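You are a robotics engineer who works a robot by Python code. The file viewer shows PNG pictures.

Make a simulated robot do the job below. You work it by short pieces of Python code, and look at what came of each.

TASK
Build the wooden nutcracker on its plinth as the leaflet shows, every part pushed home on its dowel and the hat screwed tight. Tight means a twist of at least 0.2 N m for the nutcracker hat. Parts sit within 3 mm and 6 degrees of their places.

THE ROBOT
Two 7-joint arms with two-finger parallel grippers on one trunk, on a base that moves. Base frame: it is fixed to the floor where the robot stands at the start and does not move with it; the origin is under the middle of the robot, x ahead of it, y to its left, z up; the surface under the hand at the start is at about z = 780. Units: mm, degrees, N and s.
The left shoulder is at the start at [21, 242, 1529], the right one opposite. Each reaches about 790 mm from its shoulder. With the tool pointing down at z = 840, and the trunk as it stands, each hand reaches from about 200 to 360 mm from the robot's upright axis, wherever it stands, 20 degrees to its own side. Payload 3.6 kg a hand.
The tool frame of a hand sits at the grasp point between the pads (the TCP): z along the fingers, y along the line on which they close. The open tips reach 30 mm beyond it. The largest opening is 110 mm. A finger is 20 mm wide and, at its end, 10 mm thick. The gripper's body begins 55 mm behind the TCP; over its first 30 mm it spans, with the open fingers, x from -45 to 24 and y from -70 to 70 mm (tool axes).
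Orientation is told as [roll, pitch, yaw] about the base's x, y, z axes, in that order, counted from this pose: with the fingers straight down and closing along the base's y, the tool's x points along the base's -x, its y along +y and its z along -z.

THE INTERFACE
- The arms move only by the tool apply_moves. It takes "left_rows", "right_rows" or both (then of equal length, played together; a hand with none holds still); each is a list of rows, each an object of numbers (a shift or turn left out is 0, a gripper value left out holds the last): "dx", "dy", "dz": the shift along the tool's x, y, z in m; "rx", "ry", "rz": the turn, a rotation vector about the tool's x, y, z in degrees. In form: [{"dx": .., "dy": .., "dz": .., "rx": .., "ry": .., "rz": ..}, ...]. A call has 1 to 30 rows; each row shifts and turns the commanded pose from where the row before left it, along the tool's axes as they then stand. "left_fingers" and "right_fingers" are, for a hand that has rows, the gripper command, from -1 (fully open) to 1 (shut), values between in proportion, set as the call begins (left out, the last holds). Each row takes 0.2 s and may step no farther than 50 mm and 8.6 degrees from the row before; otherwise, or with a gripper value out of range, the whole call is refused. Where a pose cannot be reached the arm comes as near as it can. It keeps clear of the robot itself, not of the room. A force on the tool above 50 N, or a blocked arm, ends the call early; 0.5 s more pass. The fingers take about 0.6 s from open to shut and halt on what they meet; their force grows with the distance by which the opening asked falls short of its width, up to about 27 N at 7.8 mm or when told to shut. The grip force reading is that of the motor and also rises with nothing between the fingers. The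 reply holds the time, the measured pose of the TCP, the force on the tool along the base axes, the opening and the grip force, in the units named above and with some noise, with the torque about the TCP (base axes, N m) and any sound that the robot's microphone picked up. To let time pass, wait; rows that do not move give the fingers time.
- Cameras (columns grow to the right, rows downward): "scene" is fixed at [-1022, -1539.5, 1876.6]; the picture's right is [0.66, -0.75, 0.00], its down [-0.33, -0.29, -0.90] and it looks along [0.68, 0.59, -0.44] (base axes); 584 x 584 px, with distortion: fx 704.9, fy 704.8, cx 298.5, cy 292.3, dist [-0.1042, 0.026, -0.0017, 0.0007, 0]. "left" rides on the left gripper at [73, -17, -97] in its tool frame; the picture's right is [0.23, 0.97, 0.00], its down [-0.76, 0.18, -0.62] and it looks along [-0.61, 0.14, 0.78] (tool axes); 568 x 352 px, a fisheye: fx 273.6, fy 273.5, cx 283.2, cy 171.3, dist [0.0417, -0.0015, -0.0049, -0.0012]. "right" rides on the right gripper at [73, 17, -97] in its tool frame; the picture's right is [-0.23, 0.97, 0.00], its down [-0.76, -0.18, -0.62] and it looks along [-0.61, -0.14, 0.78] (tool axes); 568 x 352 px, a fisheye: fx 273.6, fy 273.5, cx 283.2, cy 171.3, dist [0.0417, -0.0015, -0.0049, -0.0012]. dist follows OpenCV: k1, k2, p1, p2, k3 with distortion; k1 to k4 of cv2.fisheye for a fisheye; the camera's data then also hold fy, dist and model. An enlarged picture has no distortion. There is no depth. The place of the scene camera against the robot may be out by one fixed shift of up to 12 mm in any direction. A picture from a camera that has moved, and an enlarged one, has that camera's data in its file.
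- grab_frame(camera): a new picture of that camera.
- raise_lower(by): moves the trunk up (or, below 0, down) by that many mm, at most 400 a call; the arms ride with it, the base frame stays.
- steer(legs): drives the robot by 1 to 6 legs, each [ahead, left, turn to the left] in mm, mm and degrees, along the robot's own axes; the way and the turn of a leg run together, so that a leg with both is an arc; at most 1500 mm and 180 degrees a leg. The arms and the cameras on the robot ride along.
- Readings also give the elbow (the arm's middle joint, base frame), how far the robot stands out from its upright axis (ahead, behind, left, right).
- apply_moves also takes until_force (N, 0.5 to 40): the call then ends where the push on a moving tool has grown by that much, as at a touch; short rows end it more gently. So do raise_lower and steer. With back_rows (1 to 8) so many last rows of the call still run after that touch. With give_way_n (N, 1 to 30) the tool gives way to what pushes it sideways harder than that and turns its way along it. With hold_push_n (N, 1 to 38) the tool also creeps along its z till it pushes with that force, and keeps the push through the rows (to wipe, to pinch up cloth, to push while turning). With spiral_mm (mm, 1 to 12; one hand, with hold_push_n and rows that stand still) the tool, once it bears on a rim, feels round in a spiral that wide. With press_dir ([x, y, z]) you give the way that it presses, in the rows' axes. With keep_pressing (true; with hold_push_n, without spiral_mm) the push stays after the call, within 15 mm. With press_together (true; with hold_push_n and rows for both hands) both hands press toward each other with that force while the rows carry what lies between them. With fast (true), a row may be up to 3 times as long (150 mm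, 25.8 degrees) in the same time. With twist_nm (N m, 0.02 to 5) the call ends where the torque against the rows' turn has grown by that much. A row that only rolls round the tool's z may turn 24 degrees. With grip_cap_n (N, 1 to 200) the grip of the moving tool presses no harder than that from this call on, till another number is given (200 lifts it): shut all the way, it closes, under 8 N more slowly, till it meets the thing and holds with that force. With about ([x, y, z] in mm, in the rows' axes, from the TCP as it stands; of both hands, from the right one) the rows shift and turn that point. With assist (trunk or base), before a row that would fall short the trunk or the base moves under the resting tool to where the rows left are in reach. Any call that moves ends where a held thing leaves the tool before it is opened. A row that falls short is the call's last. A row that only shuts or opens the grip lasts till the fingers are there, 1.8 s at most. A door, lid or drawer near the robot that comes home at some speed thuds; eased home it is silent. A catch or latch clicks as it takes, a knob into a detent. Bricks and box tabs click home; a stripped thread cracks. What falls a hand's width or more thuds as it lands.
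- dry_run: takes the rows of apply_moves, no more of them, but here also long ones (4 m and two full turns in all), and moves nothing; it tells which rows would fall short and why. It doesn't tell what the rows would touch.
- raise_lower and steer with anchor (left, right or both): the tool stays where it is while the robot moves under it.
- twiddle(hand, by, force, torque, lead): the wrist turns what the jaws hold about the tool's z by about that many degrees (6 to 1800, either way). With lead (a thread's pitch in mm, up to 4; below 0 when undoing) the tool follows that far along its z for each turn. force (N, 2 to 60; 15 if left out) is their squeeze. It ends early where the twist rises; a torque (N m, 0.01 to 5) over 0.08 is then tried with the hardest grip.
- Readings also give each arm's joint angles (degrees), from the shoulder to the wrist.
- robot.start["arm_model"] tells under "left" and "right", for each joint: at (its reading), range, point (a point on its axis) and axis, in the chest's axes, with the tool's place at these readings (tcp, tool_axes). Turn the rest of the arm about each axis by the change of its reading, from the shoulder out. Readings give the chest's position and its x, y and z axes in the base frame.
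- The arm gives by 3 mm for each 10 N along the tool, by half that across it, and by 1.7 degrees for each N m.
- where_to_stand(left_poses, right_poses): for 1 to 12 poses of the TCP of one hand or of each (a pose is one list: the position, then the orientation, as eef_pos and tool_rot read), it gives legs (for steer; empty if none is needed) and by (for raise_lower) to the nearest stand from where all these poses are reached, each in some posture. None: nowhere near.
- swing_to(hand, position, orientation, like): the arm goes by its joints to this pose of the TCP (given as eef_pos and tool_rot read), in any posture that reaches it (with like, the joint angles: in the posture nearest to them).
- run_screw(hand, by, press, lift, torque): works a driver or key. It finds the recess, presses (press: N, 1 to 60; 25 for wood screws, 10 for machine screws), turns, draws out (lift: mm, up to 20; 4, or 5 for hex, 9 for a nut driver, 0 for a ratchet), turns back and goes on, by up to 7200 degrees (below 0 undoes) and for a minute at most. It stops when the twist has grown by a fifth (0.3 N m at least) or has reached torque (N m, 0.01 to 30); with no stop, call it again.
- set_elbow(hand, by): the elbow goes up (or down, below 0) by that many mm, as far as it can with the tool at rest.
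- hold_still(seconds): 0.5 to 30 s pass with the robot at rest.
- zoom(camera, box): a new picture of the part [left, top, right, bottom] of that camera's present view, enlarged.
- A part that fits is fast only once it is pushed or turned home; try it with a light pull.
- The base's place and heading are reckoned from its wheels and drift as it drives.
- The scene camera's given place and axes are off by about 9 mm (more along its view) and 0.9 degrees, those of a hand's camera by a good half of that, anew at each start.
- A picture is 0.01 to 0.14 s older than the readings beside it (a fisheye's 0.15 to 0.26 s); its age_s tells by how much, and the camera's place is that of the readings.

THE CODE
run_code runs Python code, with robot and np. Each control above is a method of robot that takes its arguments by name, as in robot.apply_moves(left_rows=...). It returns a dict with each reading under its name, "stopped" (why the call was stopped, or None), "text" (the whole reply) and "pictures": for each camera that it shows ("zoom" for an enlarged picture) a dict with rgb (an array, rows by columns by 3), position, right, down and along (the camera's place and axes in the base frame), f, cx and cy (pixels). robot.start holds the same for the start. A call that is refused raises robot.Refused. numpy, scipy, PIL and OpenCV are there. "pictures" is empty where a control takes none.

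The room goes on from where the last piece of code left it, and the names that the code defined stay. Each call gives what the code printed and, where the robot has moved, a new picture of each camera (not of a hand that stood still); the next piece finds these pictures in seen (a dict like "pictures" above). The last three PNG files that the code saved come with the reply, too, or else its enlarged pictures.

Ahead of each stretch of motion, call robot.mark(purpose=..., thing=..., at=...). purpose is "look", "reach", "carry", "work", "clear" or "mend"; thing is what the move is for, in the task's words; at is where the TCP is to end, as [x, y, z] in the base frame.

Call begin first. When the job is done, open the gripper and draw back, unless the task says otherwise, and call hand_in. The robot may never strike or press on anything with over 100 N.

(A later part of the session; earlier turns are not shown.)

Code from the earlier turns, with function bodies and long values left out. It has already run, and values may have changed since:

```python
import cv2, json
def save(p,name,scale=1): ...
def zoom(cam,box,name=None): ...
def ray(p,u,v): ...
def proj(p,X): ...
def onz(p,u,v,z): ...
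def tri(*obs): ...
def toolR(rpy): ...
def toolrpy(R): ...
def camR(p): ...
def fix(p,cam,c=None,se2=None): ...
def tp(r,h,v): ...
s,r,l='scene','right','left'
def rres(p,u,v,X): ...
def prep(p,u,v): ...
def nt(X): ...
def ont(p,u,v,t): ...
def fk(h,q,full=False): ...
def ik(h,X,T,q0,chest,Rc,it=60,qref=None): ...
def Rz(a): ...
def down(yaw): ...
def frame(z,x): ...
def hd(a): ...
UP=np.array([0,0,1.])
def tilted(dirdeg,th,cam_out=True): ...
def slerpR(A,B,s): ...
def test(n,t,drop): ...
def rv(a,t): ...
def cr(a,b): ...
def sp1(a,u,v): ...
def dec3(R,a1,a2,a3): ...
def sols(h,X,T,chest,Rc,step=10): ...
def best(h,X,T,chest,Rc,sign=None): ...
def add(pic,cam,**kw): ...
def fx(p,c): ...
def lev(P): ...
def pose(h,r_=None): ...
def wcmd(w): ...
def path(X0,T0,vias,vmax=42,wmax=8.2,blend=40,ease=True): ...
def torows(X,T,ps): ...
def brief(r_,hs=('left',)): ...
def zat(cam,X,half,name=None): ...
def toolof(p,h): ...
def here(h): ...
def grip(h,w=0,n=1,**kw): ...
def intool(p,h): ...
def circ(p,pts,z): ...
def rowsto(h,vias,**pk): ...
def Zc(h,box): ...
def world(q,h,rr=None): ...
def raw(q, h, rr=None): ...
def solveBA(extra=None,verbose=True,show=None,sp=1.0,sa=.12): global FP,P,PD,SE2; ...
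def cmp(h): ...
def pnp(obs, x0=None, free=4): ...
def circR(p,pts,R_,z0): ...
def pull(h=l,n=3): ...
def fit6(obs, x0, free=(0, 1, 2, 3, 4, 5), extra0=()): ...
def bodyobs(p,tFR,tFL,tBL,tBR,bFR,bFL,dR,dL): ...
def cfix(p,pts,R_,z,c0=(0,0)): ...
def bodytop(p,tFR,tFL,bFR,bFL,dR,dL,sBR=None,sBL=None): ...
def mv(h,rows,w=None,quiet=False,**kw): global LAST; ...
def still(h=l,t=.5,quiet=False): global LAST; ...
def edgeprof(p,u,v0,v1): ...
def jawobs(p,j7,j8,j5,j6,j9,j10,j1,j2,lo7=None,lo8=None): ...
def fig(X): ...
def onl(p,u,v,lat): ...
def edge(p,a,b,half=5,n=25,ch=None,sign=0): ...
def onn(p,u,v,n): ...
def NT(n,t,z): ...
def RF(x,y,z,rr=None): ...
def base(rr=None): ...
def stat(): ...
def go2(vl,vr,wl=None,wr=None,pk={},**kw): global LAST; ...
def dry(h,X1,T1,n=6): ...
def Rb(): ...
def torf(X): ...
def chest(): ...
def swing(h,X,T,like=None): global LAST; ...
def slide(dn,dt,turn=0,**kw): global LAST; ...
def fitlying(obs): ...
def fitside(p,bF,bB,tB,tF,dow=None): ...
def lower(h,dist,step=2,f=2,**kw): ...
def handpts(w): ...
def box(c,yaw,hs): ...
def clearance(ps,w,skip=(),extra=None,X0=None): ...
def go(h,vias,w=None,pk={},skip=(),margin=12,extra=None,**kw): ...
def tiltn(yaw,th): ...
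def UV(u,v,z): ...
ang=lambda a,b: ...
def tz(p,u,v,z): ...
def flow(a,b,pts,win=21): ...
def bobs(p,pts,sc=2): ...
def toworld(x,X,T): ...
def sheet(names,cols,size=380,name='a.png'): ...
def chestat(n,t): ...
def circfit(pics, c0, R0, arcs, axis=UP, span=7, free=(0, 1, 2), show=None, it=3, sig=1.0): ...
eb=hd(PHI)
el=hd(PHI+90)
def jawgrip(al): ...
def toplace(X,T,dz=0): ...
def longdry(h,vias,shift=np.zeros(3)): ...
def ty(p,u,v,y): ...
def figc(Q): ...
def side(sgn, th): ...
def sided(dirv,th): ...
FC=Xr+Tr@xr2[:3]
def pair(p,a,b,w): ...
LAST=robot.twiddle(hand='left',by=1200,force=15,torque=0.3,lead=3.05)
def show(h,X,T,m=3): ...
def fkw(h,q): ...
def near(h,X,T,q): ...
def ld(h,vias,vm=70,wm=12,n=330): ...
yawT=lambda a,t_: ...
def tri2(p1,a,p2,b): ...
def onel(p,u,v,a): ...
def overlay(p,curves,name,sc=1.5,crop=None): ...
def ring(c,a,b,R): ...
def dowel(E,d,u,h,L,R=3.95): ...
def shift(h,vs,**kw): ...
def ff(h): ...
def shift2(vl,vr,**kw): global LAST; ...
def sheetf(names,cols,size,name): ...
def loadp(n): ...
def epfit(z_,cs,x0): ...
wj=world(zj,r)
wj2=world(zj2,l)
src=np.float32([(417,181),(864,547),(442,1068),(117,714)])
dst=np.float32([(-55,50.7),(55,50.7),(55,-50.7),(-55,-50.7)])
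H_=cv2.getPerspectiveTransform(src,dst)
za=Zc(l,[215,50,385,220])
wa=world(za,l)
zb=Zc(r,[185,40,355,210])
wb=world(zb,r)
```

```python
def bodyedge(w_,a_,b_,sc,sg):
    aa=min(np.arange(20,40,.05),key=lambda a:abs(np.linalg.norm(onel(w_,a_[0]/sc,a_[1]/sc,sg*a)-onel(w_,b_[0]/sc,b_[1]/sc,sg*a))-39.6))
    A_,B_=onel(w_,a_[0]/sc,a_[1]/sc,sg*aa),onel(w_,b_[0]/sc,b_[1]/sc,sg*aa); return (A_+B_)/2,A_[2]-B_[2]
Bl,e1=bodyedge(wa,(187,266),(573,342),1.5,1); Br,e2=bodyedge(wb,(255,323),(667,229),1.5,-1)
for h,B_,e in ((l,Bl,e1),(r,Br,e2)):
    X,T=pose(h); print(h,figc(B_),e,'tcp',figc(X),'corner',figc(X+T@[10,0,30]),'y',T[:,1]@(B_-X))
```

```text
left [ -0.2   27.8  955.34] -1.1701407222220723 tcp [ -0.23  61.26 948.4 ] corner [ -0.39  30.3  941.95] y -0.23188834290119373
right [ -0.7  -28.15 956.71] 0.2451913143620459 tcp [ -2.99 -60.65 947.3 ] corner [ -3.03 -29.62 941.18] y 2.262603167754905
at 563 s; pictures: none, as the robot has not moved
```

```python
robot.mark(purpose='reach',thing='nutcracker body',at=[float(v) for v in pose(l)[0]-el*17])
shift2([-el*2,-el*5,-el*5,-el*4,-el*1],[eb*1.6+el*1.5,eb*.4+el*5,el*5,el*4,el*1],until_force=4)
if not LAST['stopped']:
    shift2([el*0],[el*0],left_fingers=1,right_fingers=1)
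    still((l,r)); print(ff(l),ff(r),figc(pose(l)[0]),figc(pose(r)[0]))
za=Zc(l,[215,50,385,220]); save(za,'a.png',1.5); wa=world(za,l)
zb=Zc(r,[185,40,355,210]); save(zb,'b.png',1.5); wb=world(zb,r)
```

```text
t 564.9 stopped: None
  left [450.8, -474.7, 949.9] [-0.2, 59.8, 44.6] F [-0.3, 0.2, -0.1] M [-0.01, 0.03, 0.02] w 49.8 0.0 q [49.9, 21.4, -58.9, 80.7, 126.3, -80.0, 129.0] elb [461.2, -87.8, 1054.4]
  right [390.8, -536.6, 947.0] [-0.5, 60.4, -135.3] F [1.1, -1.0, 0.6] M [0.0, -0.01, -0.02] w 49.7 0.0 q [81.6, 54.1, -117.4, 115.8, -39.7, 0.2, -77.1] elb [83.6, -806.8, 1197.2]
  > left joints allow a turn about the tool's z of: [320.0, -70.0]
  > right joints allow a turn about the tool's z of: [360.0, -220.0]
  > stops so far: 2, the hardest at 56 N
F [-0.4 -0.1 -0.1] [1.5 0.1 0.6]
t 565.9 stopped: None
  left [451.9, -473.0, 948.4] [-0.1, 59.8, 45.0] F [1.1, -2.9, 1.1] M [0.0, -0.04, 0.11] w 39.7 27.5 q [49.9, 21.6, -58.8, 80.9, 126.2, -79.8, 129.1] elb [460.8, -89.8, 1056.0]
  right [390.9, -536.7, 947.2] [-0.4, 60.4, -134.9] F [-1.5, 0.9, 2.6] M [0.0, -0.04, 0.06] w 39.9 27.0 q [81.4, 54.2, -117.2, 115.7, -39.9, 0.5, -77.2] elb [83.6, -806.8, 1197.2]
  > left joints allow a turn about the tool's z of: [320.0, -70.0]
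  > right joints allow a turn about the tool's z of: [360.0, -220.0]
  > stops so far: 2, the hardest at 56 N
F [ 2.8 -1.3  1.1] [-1.7 -0.4  2.6]
t 566.4 stopped: None
  left [451.9, -473.0, 948.4] [-0.1, 59.8, 45.0] F [1.4, -2.6, 1.2] M [0.05, 0.01, 0.11] w 39.7 27.0 q [49.9, 21.6, -58.8, 80.9, 126.2, -79.8, 129.1] elb [460.8, -89.8, 1056.0]
  right [390.9, -536.7, 947.2] [-0.4, 60.4, -134.9] F [-1.4, 1.5, 1.9] M [-0.01, -0.07, 0.04] w 39.9 27.5 q [81.4, 54.2, -117.1, 115.7, -39.9, 0.6, -77.2] elb [83.6, -806.8, 1197.2]
  > stops so far: 2, the hardest at 56 N
[ 2.8 -0.9  1.2] [-2.1  0.1  1.9] [ -0.82  44.   948.4 ] [  0.93 -44.18 947.2 ]
at 566 s; pictures: scene, right, left, a.png, b.png
```

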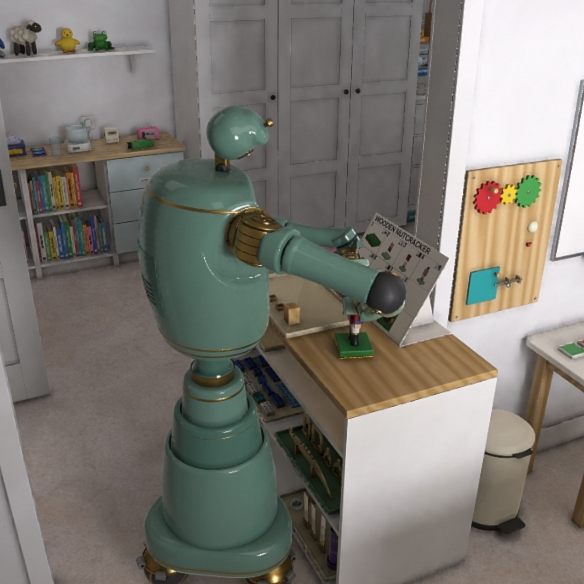

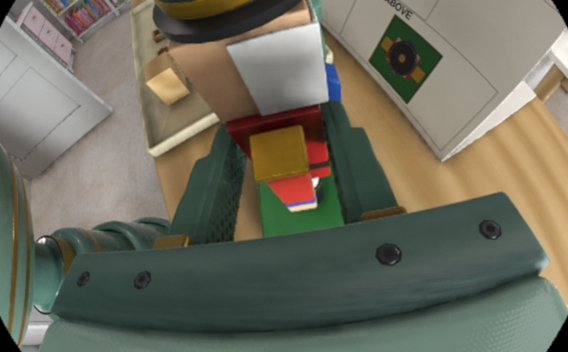

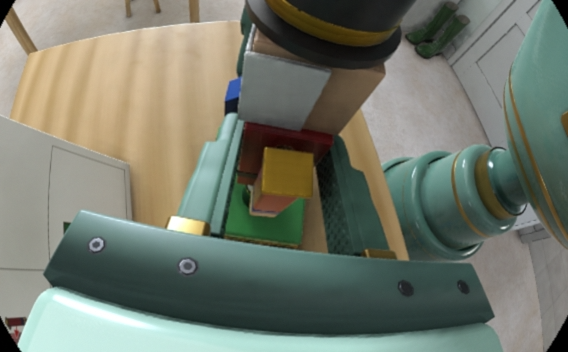

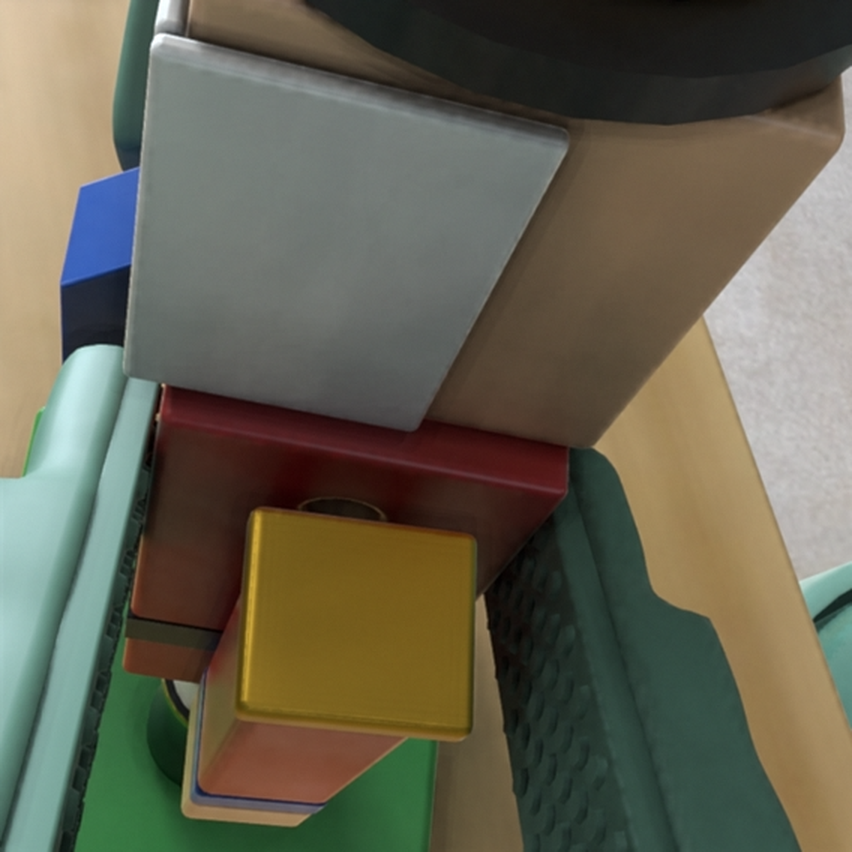

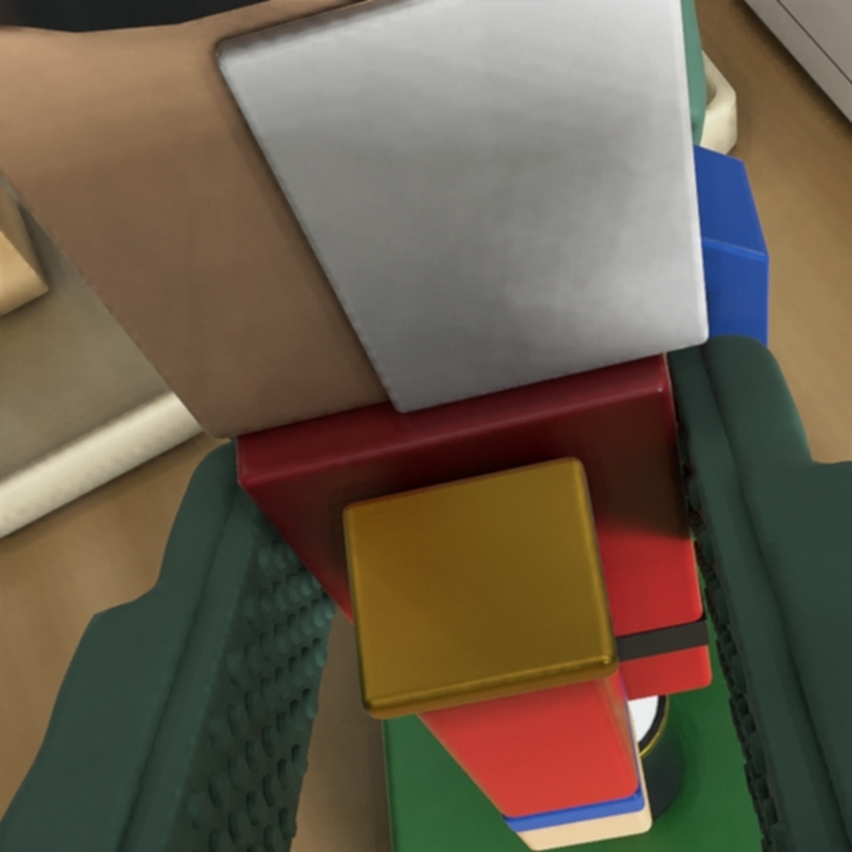

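```python
robot.mark(purpose='work',thing='nutcracker body',at=[float(v) for v in pose(l)[0]-UP*2])
shift2([-UP*1.5]*5+[el*0]*2,[-UP*1.5]*5+[el*0]*2)
za=Zc(l,[215,50,385,220]); save(za,'a.png',1.5); wa=world(za,l)
zb=Zc(r,[185,40,355,210]); save(zb,'b.png',1.5); wb=world(zb,r)
```

```text
t 567.9 stopped: None
  left [452.4, -473.4, 948.7] [-0.3, 60.5, 44.8] F [1.2, 1.3, 16.0] M [-0.13, 0.22, 0.05] w 39.6 27.4 q [49.6, 21.1, -58.4, 79.7, 127.1, -80.0, 127.9] elb [460.3, -88.2, 1053.8]
  right [390.8, -536.7, 946.6] [0.3, 60.9, -134.4] F [-0.8, -1.7, 18.7] M [0.28, -0.19, 0.04] w 39.9 26.8 q [79.2, 54.6, -114.8, 115.1, -40.6, 1.4, -78.1] elb [79.3, -810.1, 1189.2]
  > left joints allow a turn about the tool's z of: [320.0, -70.0]
  > right joints allow a turn about the tool's z of: [360.0, -220.0]
  > stops so far: 2, the hardest at 56 N
F [-0.1  1.8 16. ] [ 0.6 -1.8 18.7]
at 568 s; pictures: scene, a.png, b.png
```

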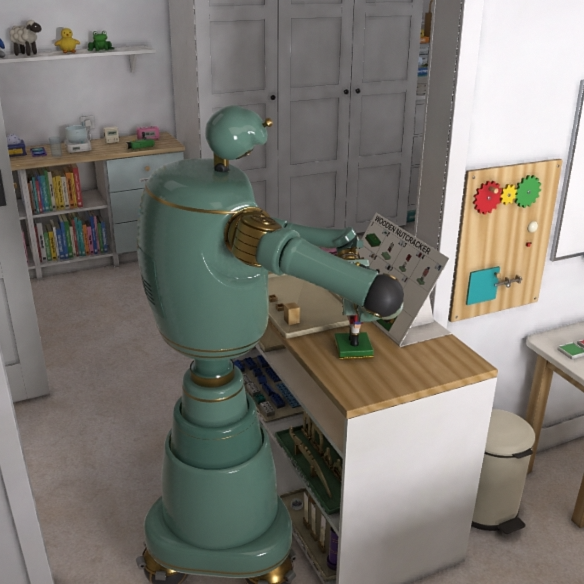

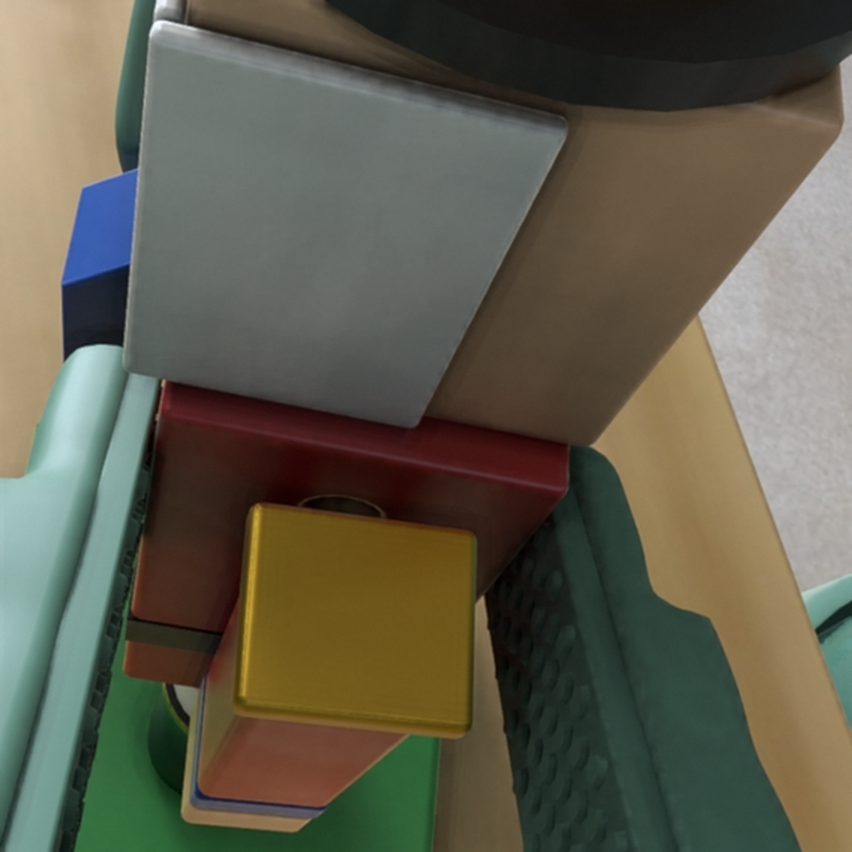

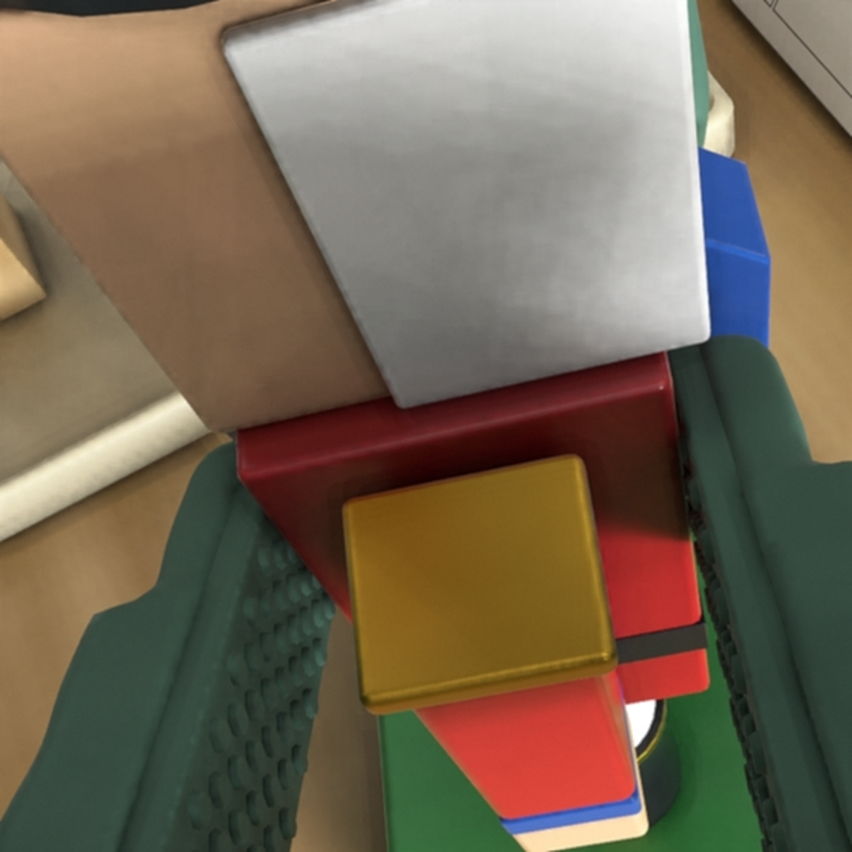

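```python
shift2([-UP*1.6]*3+[el*0]*3,[-UP*1.4]*3+[el*0]*3)
za=Zc(l,[215,50,385,220]); save(za,'a.png',1.5); wa=world(za,l)
zb=Zc(r,[185,40,355,210]); save(zb,'b.png',1.5); wb=world(zb,r)
```

```text
t 569.2 stopped: None
  left [452.7, -473.4, 944.4] [-0.5, 61.1, 44.9] F [0.4, 0.1, 18.0] M [-0.19, 0.34, 0.15] w 39.6 27.3 q [49.1, 21.0, -58.3, 79.1, 127.1, -79.8, 127.0] elb [456.1, -89.8, 1051.3]
  right [388.6, -536.6, 943.7] [0.5, 61.2, -134.3] F [0.2, -1.0, 18.6] M [0.31, -0.28, 0.04] w 39.9 26.9 q [77.6, 54.6, -113.6, 114.6, -41.2, 1.6, -78.6] elb [78.6, -808.5, 1187.3]
  > left joints allow a turn about the tool's z of: [320.0, -70.0]
  > right joints allow a turn about the tool's z of: [360.0, -130.0]
  > stops so far: 2, the hardest at 56 N
F [ 0.2  0.4 18. ] [ 0.8 -0.6 18.6]
at 569 s; pictures: scene, right, left, a.png, b.png
```

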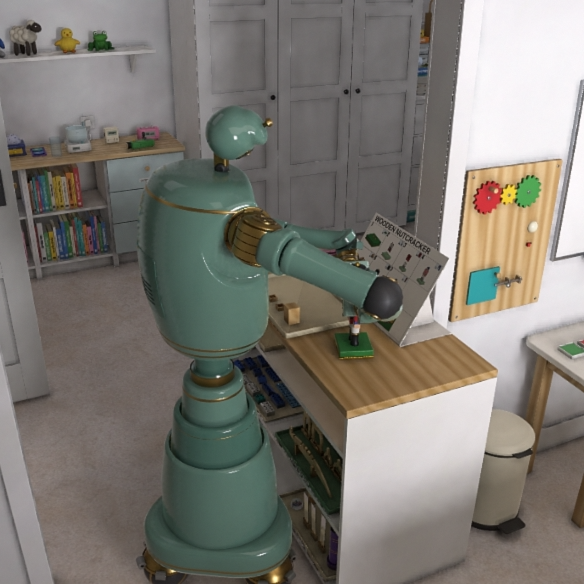

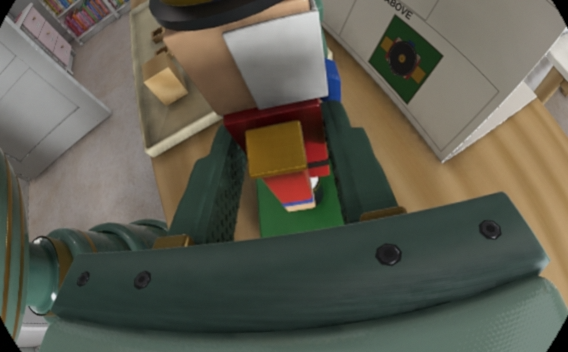

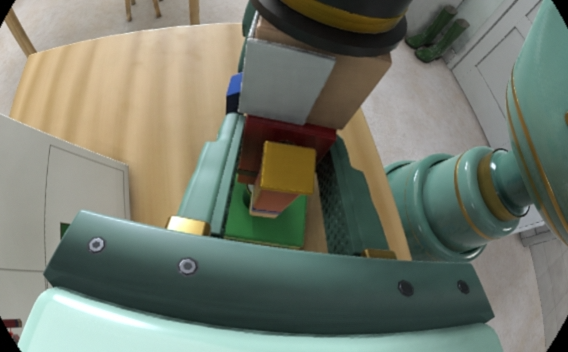

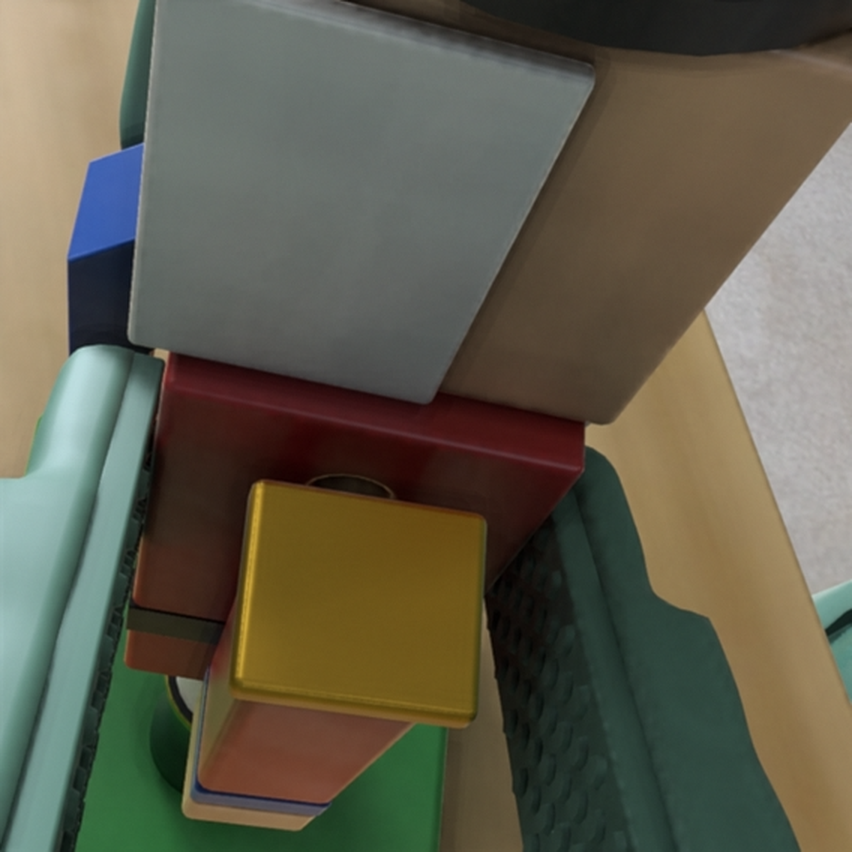

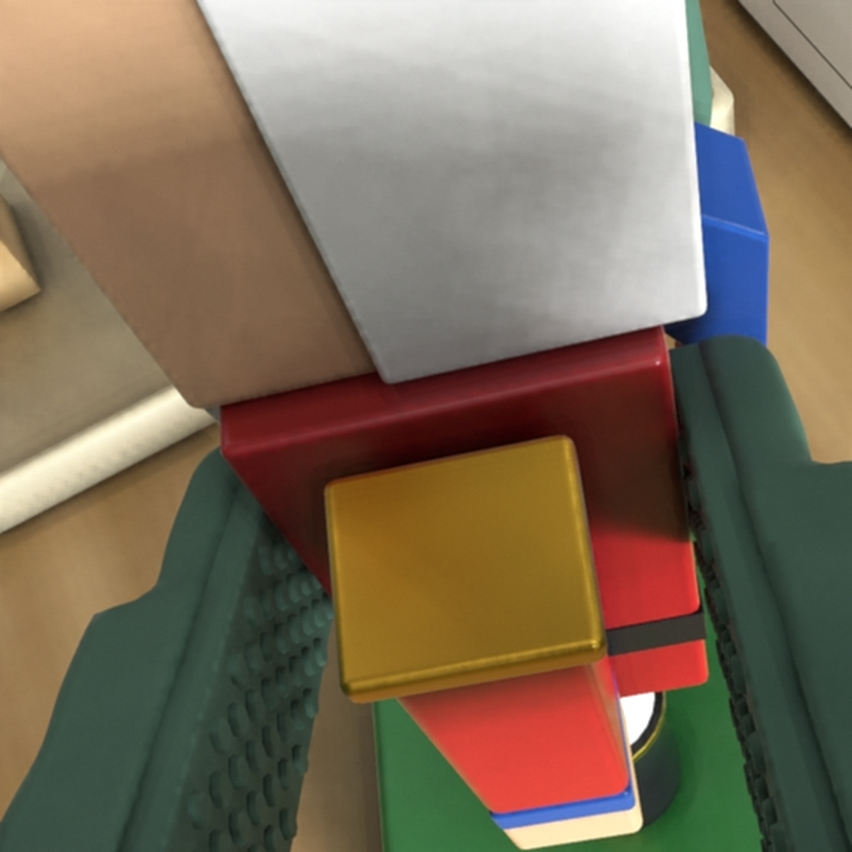

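```python
robot.mark(purpose='clear',thing='nutcracker body',at=[float(v) for v in pose(l)[0]+el*48+UP*4])
shift2([UP*2.3]*3+[el*0]*2,[UP*2.3]*3+[el*0]*2)
print(figc(pose(l)[0]),figc(pose(r)[0]))
```

```text
t 570.3 stopped: None
  left [452.8, -473.6, 944.6] [-0.1, 60.4, 44.9] F [1.1, -0.3, 3.2] M [-0.17, 0.26, 0.16] w 39.6 26.6 q [49.4, 21.2, -58.6, 79.8, 126.6, -79.7, 127.8] elb [458.0, -88.6, 1051.9]
  right [388.9, -536.6, 943.9] [0.0, 60.5, -134.7] F [-1.0, 0.0, 1.0] M [0.13, -0.25, 0.03] w 39.9 26.4 q [79.7, 54.2, -115.9, 115.1, -40.5, 0.6, -77.7] elb [79.1, -807.2, 1191.0]
  > left joints allow a turn about the tool's z of: [320.0, -70.0]
  > right joints allow a turn about the tool's z of: [360.0, -220.0]
  > stops so far: 2, the hardest at 56 N
F [1.  0.6 3.2] [-0.7 -0.7  1. ]
[  0.24  44.21 944.6 ] [ -0.56 -45.52 943.9 ]
at 570 s; pictures: scene
```

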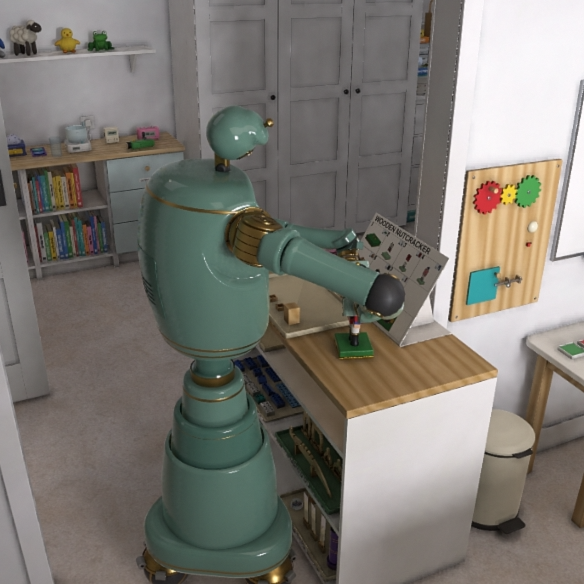

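```python
shift2([el*0],[el*0],left_fingers=wcmd(48),right_fingers=wcmd(48))
Xl,Tl=pose(l); Xr,Tr=pose(r)
TL,TR=side(1,60),side(-1,60); cn_=np.array([10,0,30.])
PL=FC+el*62+UP*941.5-TL@cn_; PR=FC-el*60+UP*942.5-TR@cn_
go2([(PL,TL)],[(PR,TR)],pk=dict(vmax=18))
still((l,r),quiet=True)
za=Zc(l,[215,0,385,170]); save(za,'a.png',1.5); wa=world(za,l)
zb=Zc(r,[185,0,355,170]); save(zb,'b.png',1.5); wb=world(zb,r)
```

```text
t 571.1 stopped: None
  left [451.9, -473.4, 943.3] [-0.2, 59.9, 44.5] F [0.3, -0.4, 1.1] M [-0.03, 0.02, 0.01] w 47.7 0.0 q [49.5, 21.1, -58.9, 79.5, 126.5, -80.1, 127.7] elb [457.9, -89.8, 1053.3]
  right [390.2, -536.1, 943.3] [-0.1, 60.0, -134.8] F [-0.4, 0.5, -0.4] M [0.01, 0.05, -0.03] w 47.9 0.1 q [81.1, 53.8, -117.4, 115.3, -40.1, 0.1, -77.1] elb [83.3, -806.6, 1192.1]
  > left joints allow a turn about the tool's z of: [320.0, -70.0]
  > right joints allow a turn about the tool's z of: [360.0, -220.0]
  > stops so far: 2, the hardest at 56 N
F [ 0.5 -0.1  1.1] [-0.6  0.1 -0.4]
t 572.4 stopped: None
  left [487.0, -439.2, 946.5] [-0.1, 60.0, 45.1] F [0.3, 0.3, -0.4] M [0.0, -0.01, 0.02] w 47.7 0.1 q [50.4, 25.8, -57.0, 78.2, 132.2, -84.7, 125.5] elb [467.6, -67.7, 1064.1]
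  right [356.2, -569.4, 948.5] [-0.1, 60.0, -134.9] F [0.4, 0.8, -0.8] M [-0.03, 0.05, 0.03] w 47.9 0.1 q [76.2, 63.7, -111.5, 117.9, -43.7, 8.1, -82.6] elb [28.2, -818.0, 1193.0]
  > left joints allow a turn about the tool's z of: [330.0, -70.0]
  > right joints allow a turn about the tool's z of: [360.0, -110.0]
  > stops so far: 2, the hardest at 56 N
at 573 s; pictures: scene, right, left, a.png, b.png
```

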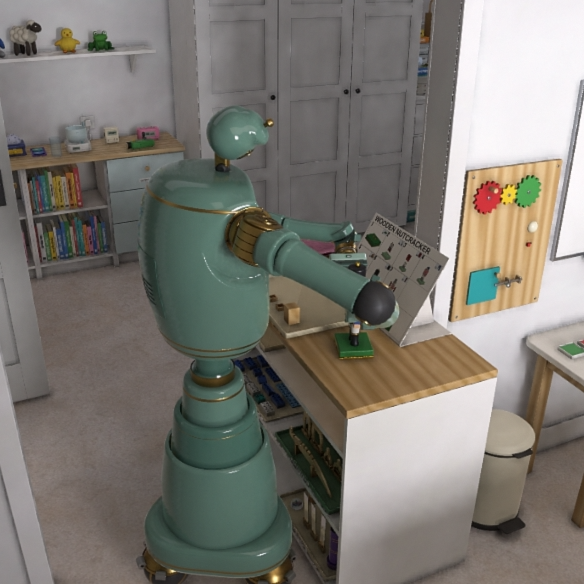

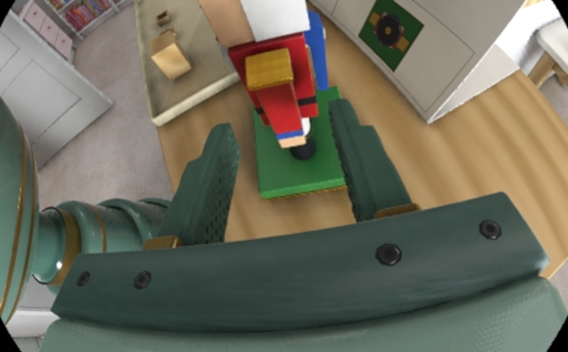

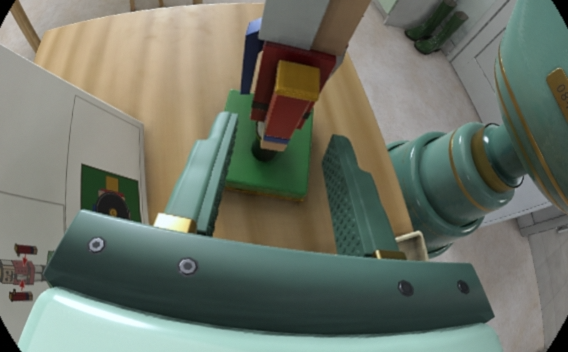

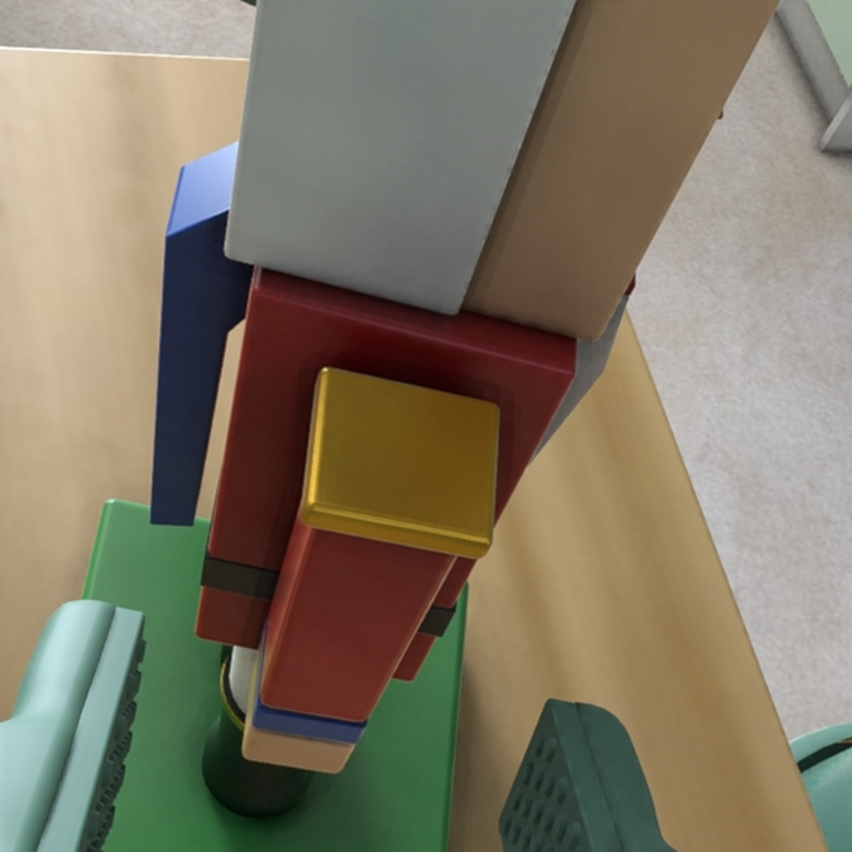

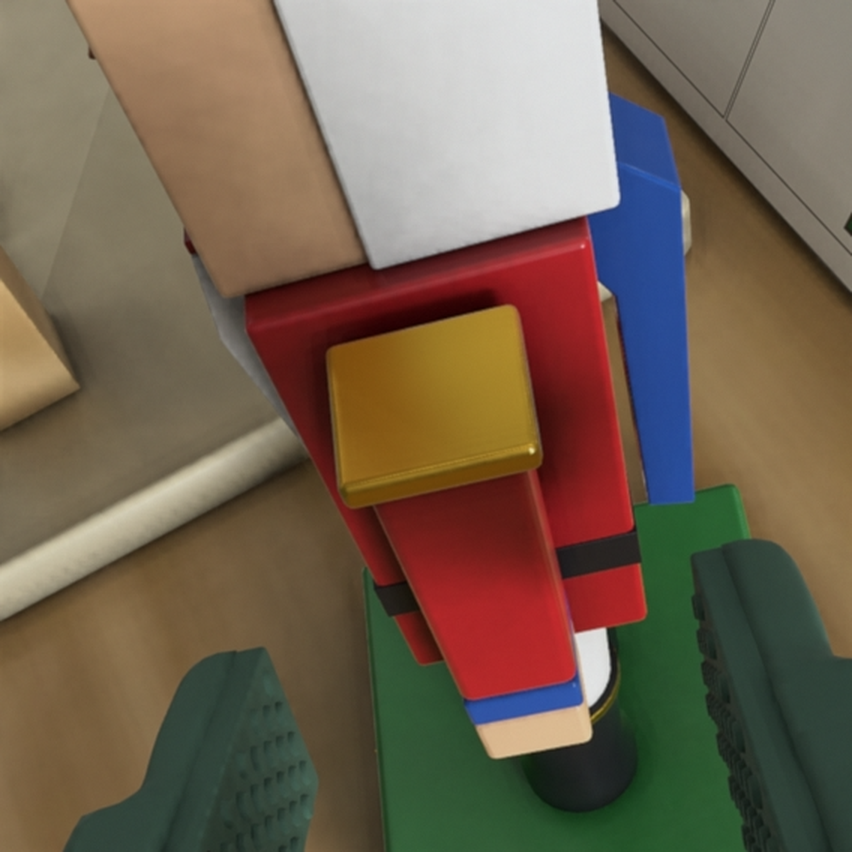

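```python
p=zoom('scene',[340,318,370,350]); save(p,'a.png',1.5)
z1=Zc(l,[235,120,295,180]); save(z1,'b.png',1.5)
X,T=pose(l)
for h,w_,sg,be,cs,bot in ((l,wa,1,((249,291),(577,371)),[(320,366),(501,403),(493,544),(302,511)],((243,757),(343,774))),(r,wb,-1,((245,329),(592,241)),[(325,350),(517,302),(541,449),(338,490)],((490,760),(593,741)))):
    B_,e=bodyedge(w_,*be,1.5,sg); b=figc(B_); Q=np.array([figc(tz(w_,u/1.5,v/1.5,B_[2]-3)) for u,v in cs]); X,T=pose(h)
    print(h,'edge',b,'ep',Q.mean(0),'w',np.linalg.norm(Q[0]-Q[1]).round(1),'out',(abs(Q.mean(0)[1])-abs(b[1])-9.85).round(1),'bottom',np.mean([figc(tz(w_,u/1.5,v/1.5,B_[2]-81)) for u,v in bot],0),'corner',figc(X+T@cn_))
```

```text
left edge [  0.29  27.7  956.3 ] ep [ -0.63  43.02 953.3 ] w 22.0 out 5.5 bottom [ -1.21  45.67 875.3 ] corner [  0.44  61.95 940.06]
right edge [ -0.27 -29.8  957.27] ep [ -0.65 -42.68 954.27] w 22.2 out 3.0 bottom [ -1.7  -47.03 876.27] corner [ -0.55 -60.92 942.16]
at 573 s; pictures: a.png, b.png
```

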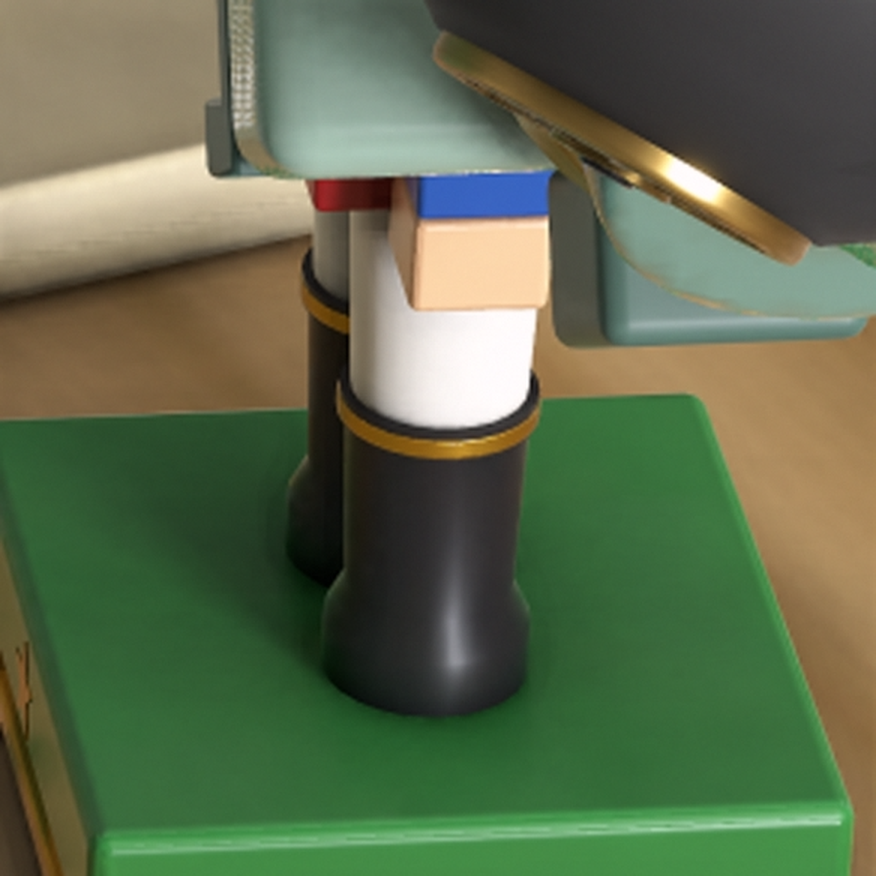

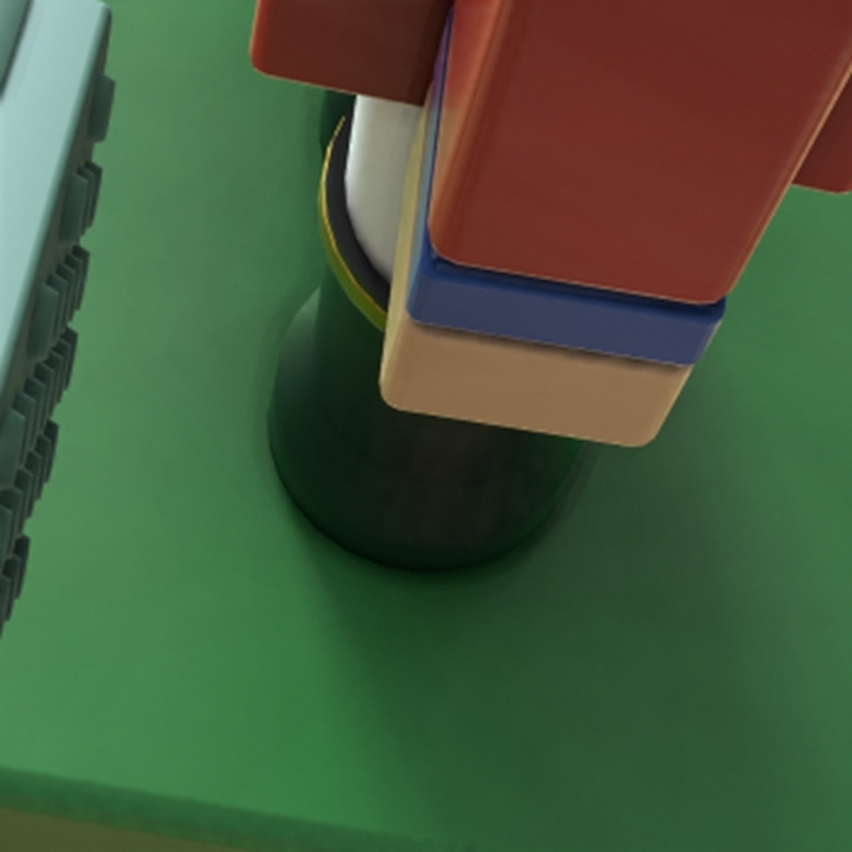

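```python
robot.mark(purpose='work',thing='nutcracker arms',at=[float(v) for v in pose(l)[0]-el*16.5])
vl=[UP*1.0-eb*.4,UP*.8-el*1,-el*3,-el*3]+[-el*1.5]*6+[-el*.6]*2
vr=[UP*.5,UP*.3+el*.5,el*2.5,el*2.5]+[el*1.25]*6+[el*.6]*2
shift2(vl,vr,left_fingers=1,right_fingers=1,until_force=4)
still((l,r)); print(ff(l),ff(r),[figc(pose(h)[0]+pose(h)[1]@cn_) for h in (l,r)])
za=Zc(l,[235,30,355,150]); save(za,'a.png',1.5); wa=world(za,l)
zb=Zc(r,[205,20,325,140]); save(zb,'b.png',1.5); wb=world(zb,r)
```

```text
t 575.7 stopped: stopped in row 12 (left hand): the force on the tool changed by as much as was asked; the commanded pose now lies on the row's line, as far along as the tool got
  left [476.0, -449.6, 949.9] [0.0, 60.0, 45.2] F [0.0, -0.4, -0.6] M [-0.02, 0.0, -0.01] w 0.0 19.2 q [50.4, 24.8, -57.7, 79.6, 130.6, -82.9, 126.9] elb [469.4, -70.0, 1059.9]
  right [365.3, -562.8, 950.5] [-0.3, 60.0, -134.9] F [-0.5, -0.2, 0.3] M [-0.02, -0.01, -0.01] w 0.2 20.6 q [78.4, 61.3, -113.7, 117.5, -43.5, 6.1, -80.1] elb [45.7, -818.0, 1196.3]
  > left joints allow a turn about the tool's z of: [330.0, -70.0]
  > right joints allow a turn about the tool's z of: [360.0, -120.0]
  > stops so far: 2, the hardest at 56 N
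  > stopped in row 12 (left hand): the force on the tool changed by as much as was asked; the commanded pose now lies on the row's line, as far along as the tool got
F [ 0.3 -0.3 -0.6] [-0.2 -0.5  0.3]
t 576.2 stopped: None
  left [476.0, -449.6, 949.8] [0.1, 60.0, 45.2] F [-0.4, -0.1, -0.3] M [0.0, -0.02, 0.0] w 0.0 18.5 q [50.4, 24.8, -57.7, 79.6, 130.6, -82.9, 126.9] elb [469.4, -70.0, 1059.9]
  right [365.4, -562.8, 950.5] [-0.3, 60.0, -134.9] F [-0.6, -0.5, -0.4] M [0.04, 0.01, -0.01] w 0.2 20.2 q [78.3, 61.3, -113.6, 117.5, -43.5, 6.1, -80.2] elb [45.7, -818.0, 1196.3]
  > stops so far: 2, the hardest at 56 N
[-0.2 -0.4 -0.3] [-0.1 -0.8 -0.4] [array([ -0.27,  46.61, 943.46]), array([  1.13, -49.68, 944.16])]
at 576 s; pictures: scene, right, left, a.png, b.png
```

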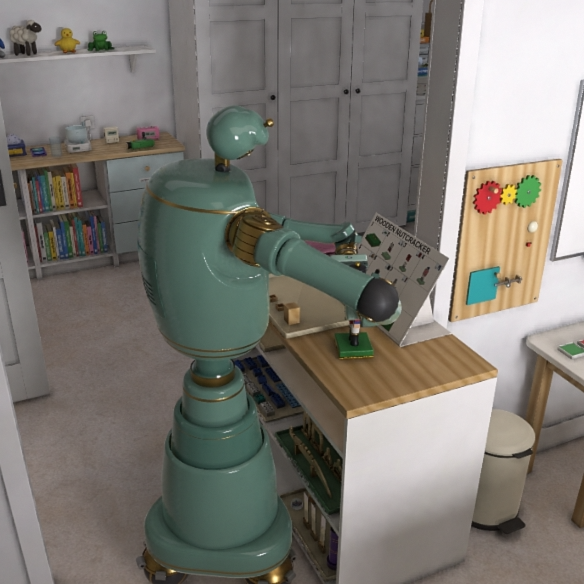

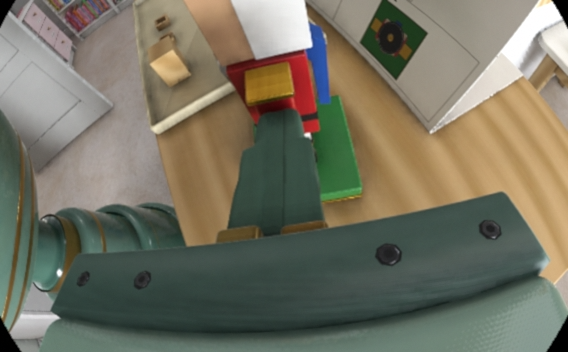

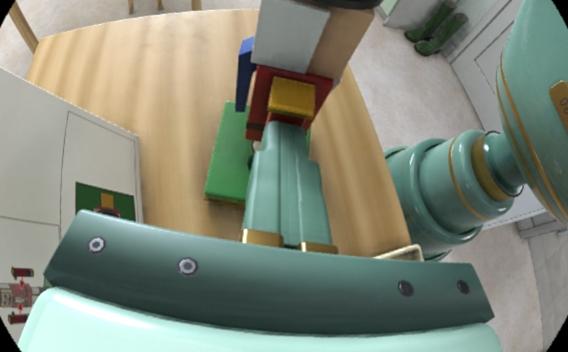

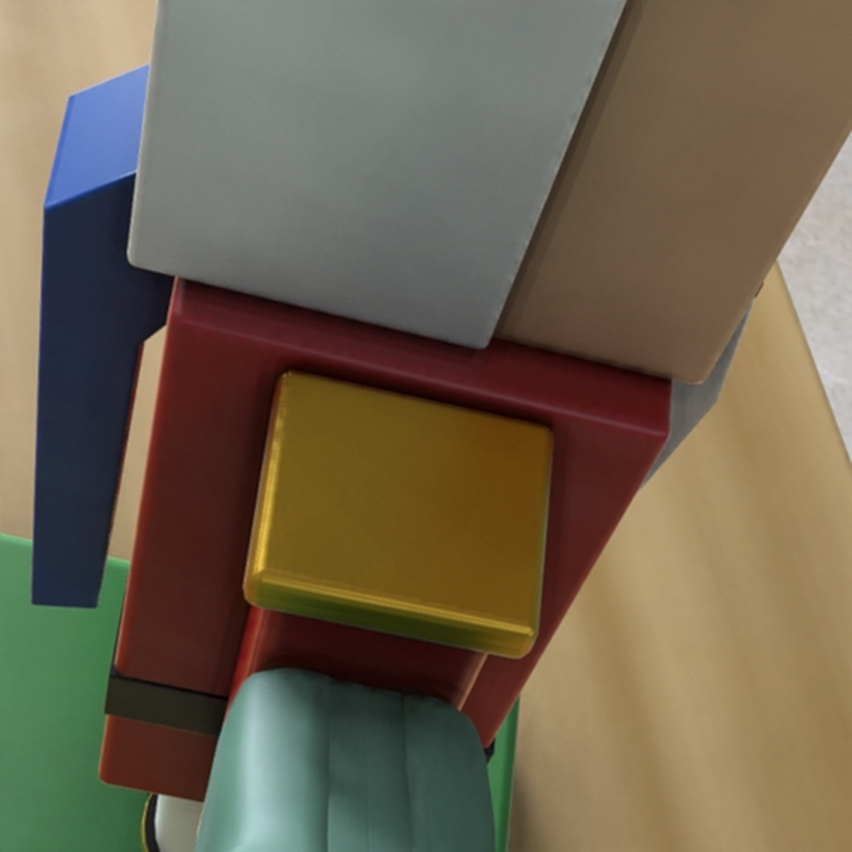

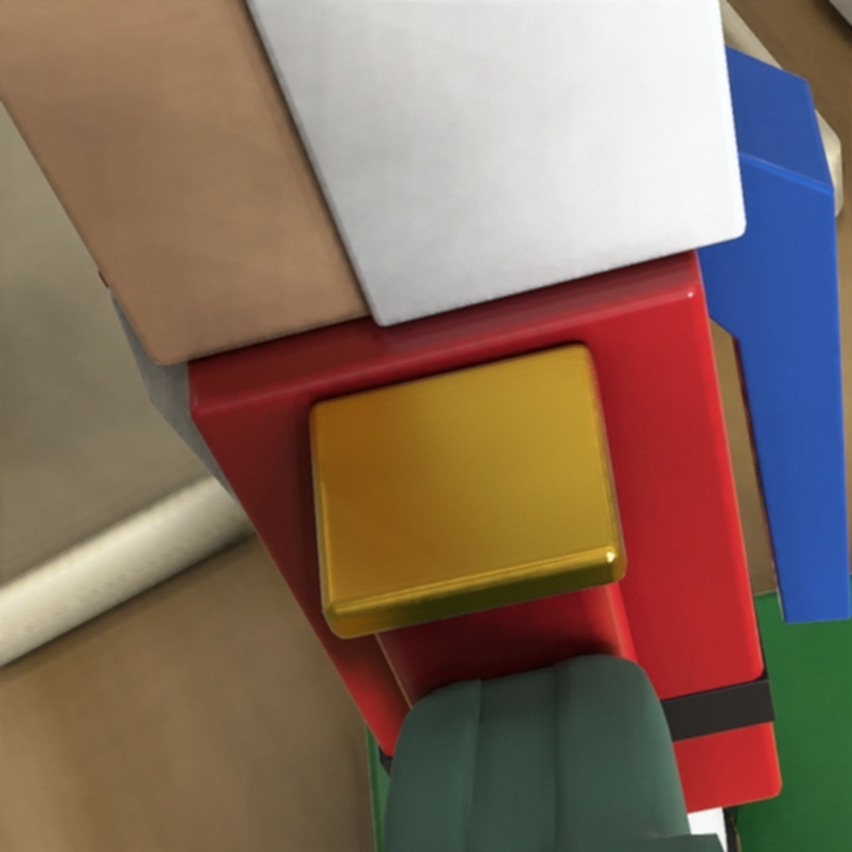

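```python
shift2([-el*1.5]*11,[el*1.5]*11,until_force=35)
still((l,r)); print(ff(l),ff(r),[figc(pose(h)[0]+pose(h)[1]@cn_) for h in (l,r)])
za=Zc(l,[235,30,355,150]); save(za,'a.png',1.5); wa=world(za,l)
zb=Zc(r,[205,20,325,140]); save(zb,'b.png',1.5); wb=world(zb,r)
```

```text
t 578.9 stopped: stopped in row 11 (right hand): the force on the tool changed by as much as was asked; the commanded pose now lies on the row's line, as far along as the tool got
  left [475.8, -448.5, 950.0] [0.1, 59.5, 45.7] F [0.7, 0.9, -0.2] M [0.0, -0.01, -0.01] w 0.0 19.5 q [50.5, 25.1, -58.0, 80.0, 129.9, -82.3, 127.3] elb [466.9, -70.5, 1060.5]
  right [367.1, -562.2, 948.5] [-0.5, 59.8, -135.5] F [-2.3, -2.6, 0.9] M [0.0, 0.01, 0.0] w 0.2 20.3 q [79.1, 61.0, -114.5, 117.6, -43.4, 5.3, -79.2] elb [46.0, -814.0, 1196.8]
  > left joints allow a turn about the tool's z of: [330.0, -70.0]
  > right joints allow a turn about the tool's z of: [360.0, -120.0]
  > stops so far: 2, the hardest at 56 N
  > stopped in row 11 (right hand): the force on the tool changed by as much as was asked; the commanded pose now lies on the row's line, as far along as the tool got
F [-0.1  1.1 -0.2] [ 0.2 -3.5  0.9]
t 579.4 stopped: None
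  left [476.3, -448.9, 950.4] [0.3, 59.8, 45.3] F [0.8, 0.9, -1.4] M [0.01, -0.03, -0.02] w 0.0 18.6 q [50.6, 24.8, -57.9, 79.3, 131.0, -83.1, 126.8] elb [467.7, -71.2, 1059.6]
  right [367.1, -562.0, 948.6] [-0.5, 59.9, -135.6] F [-0.6, -1.5, 0.5] M [-0.01, 0.02, -0.01] w 0.2 20.1 q [79.0, 61.0, -114.4, 117.6, -43.4, 5.3, -79.2] elb [46.0, -814.0, 1196.8]
  > stops so far: 2, the hardest at 56 N
[-0.1  1.2 -1.4] [ 0.6 -1.5  0.5] [array([ -0.6 ,  47.34, 943.95]), array([  2.05, -47.93, 942.21])]
at 579 s; pictures: scene, a.png, b.png
```

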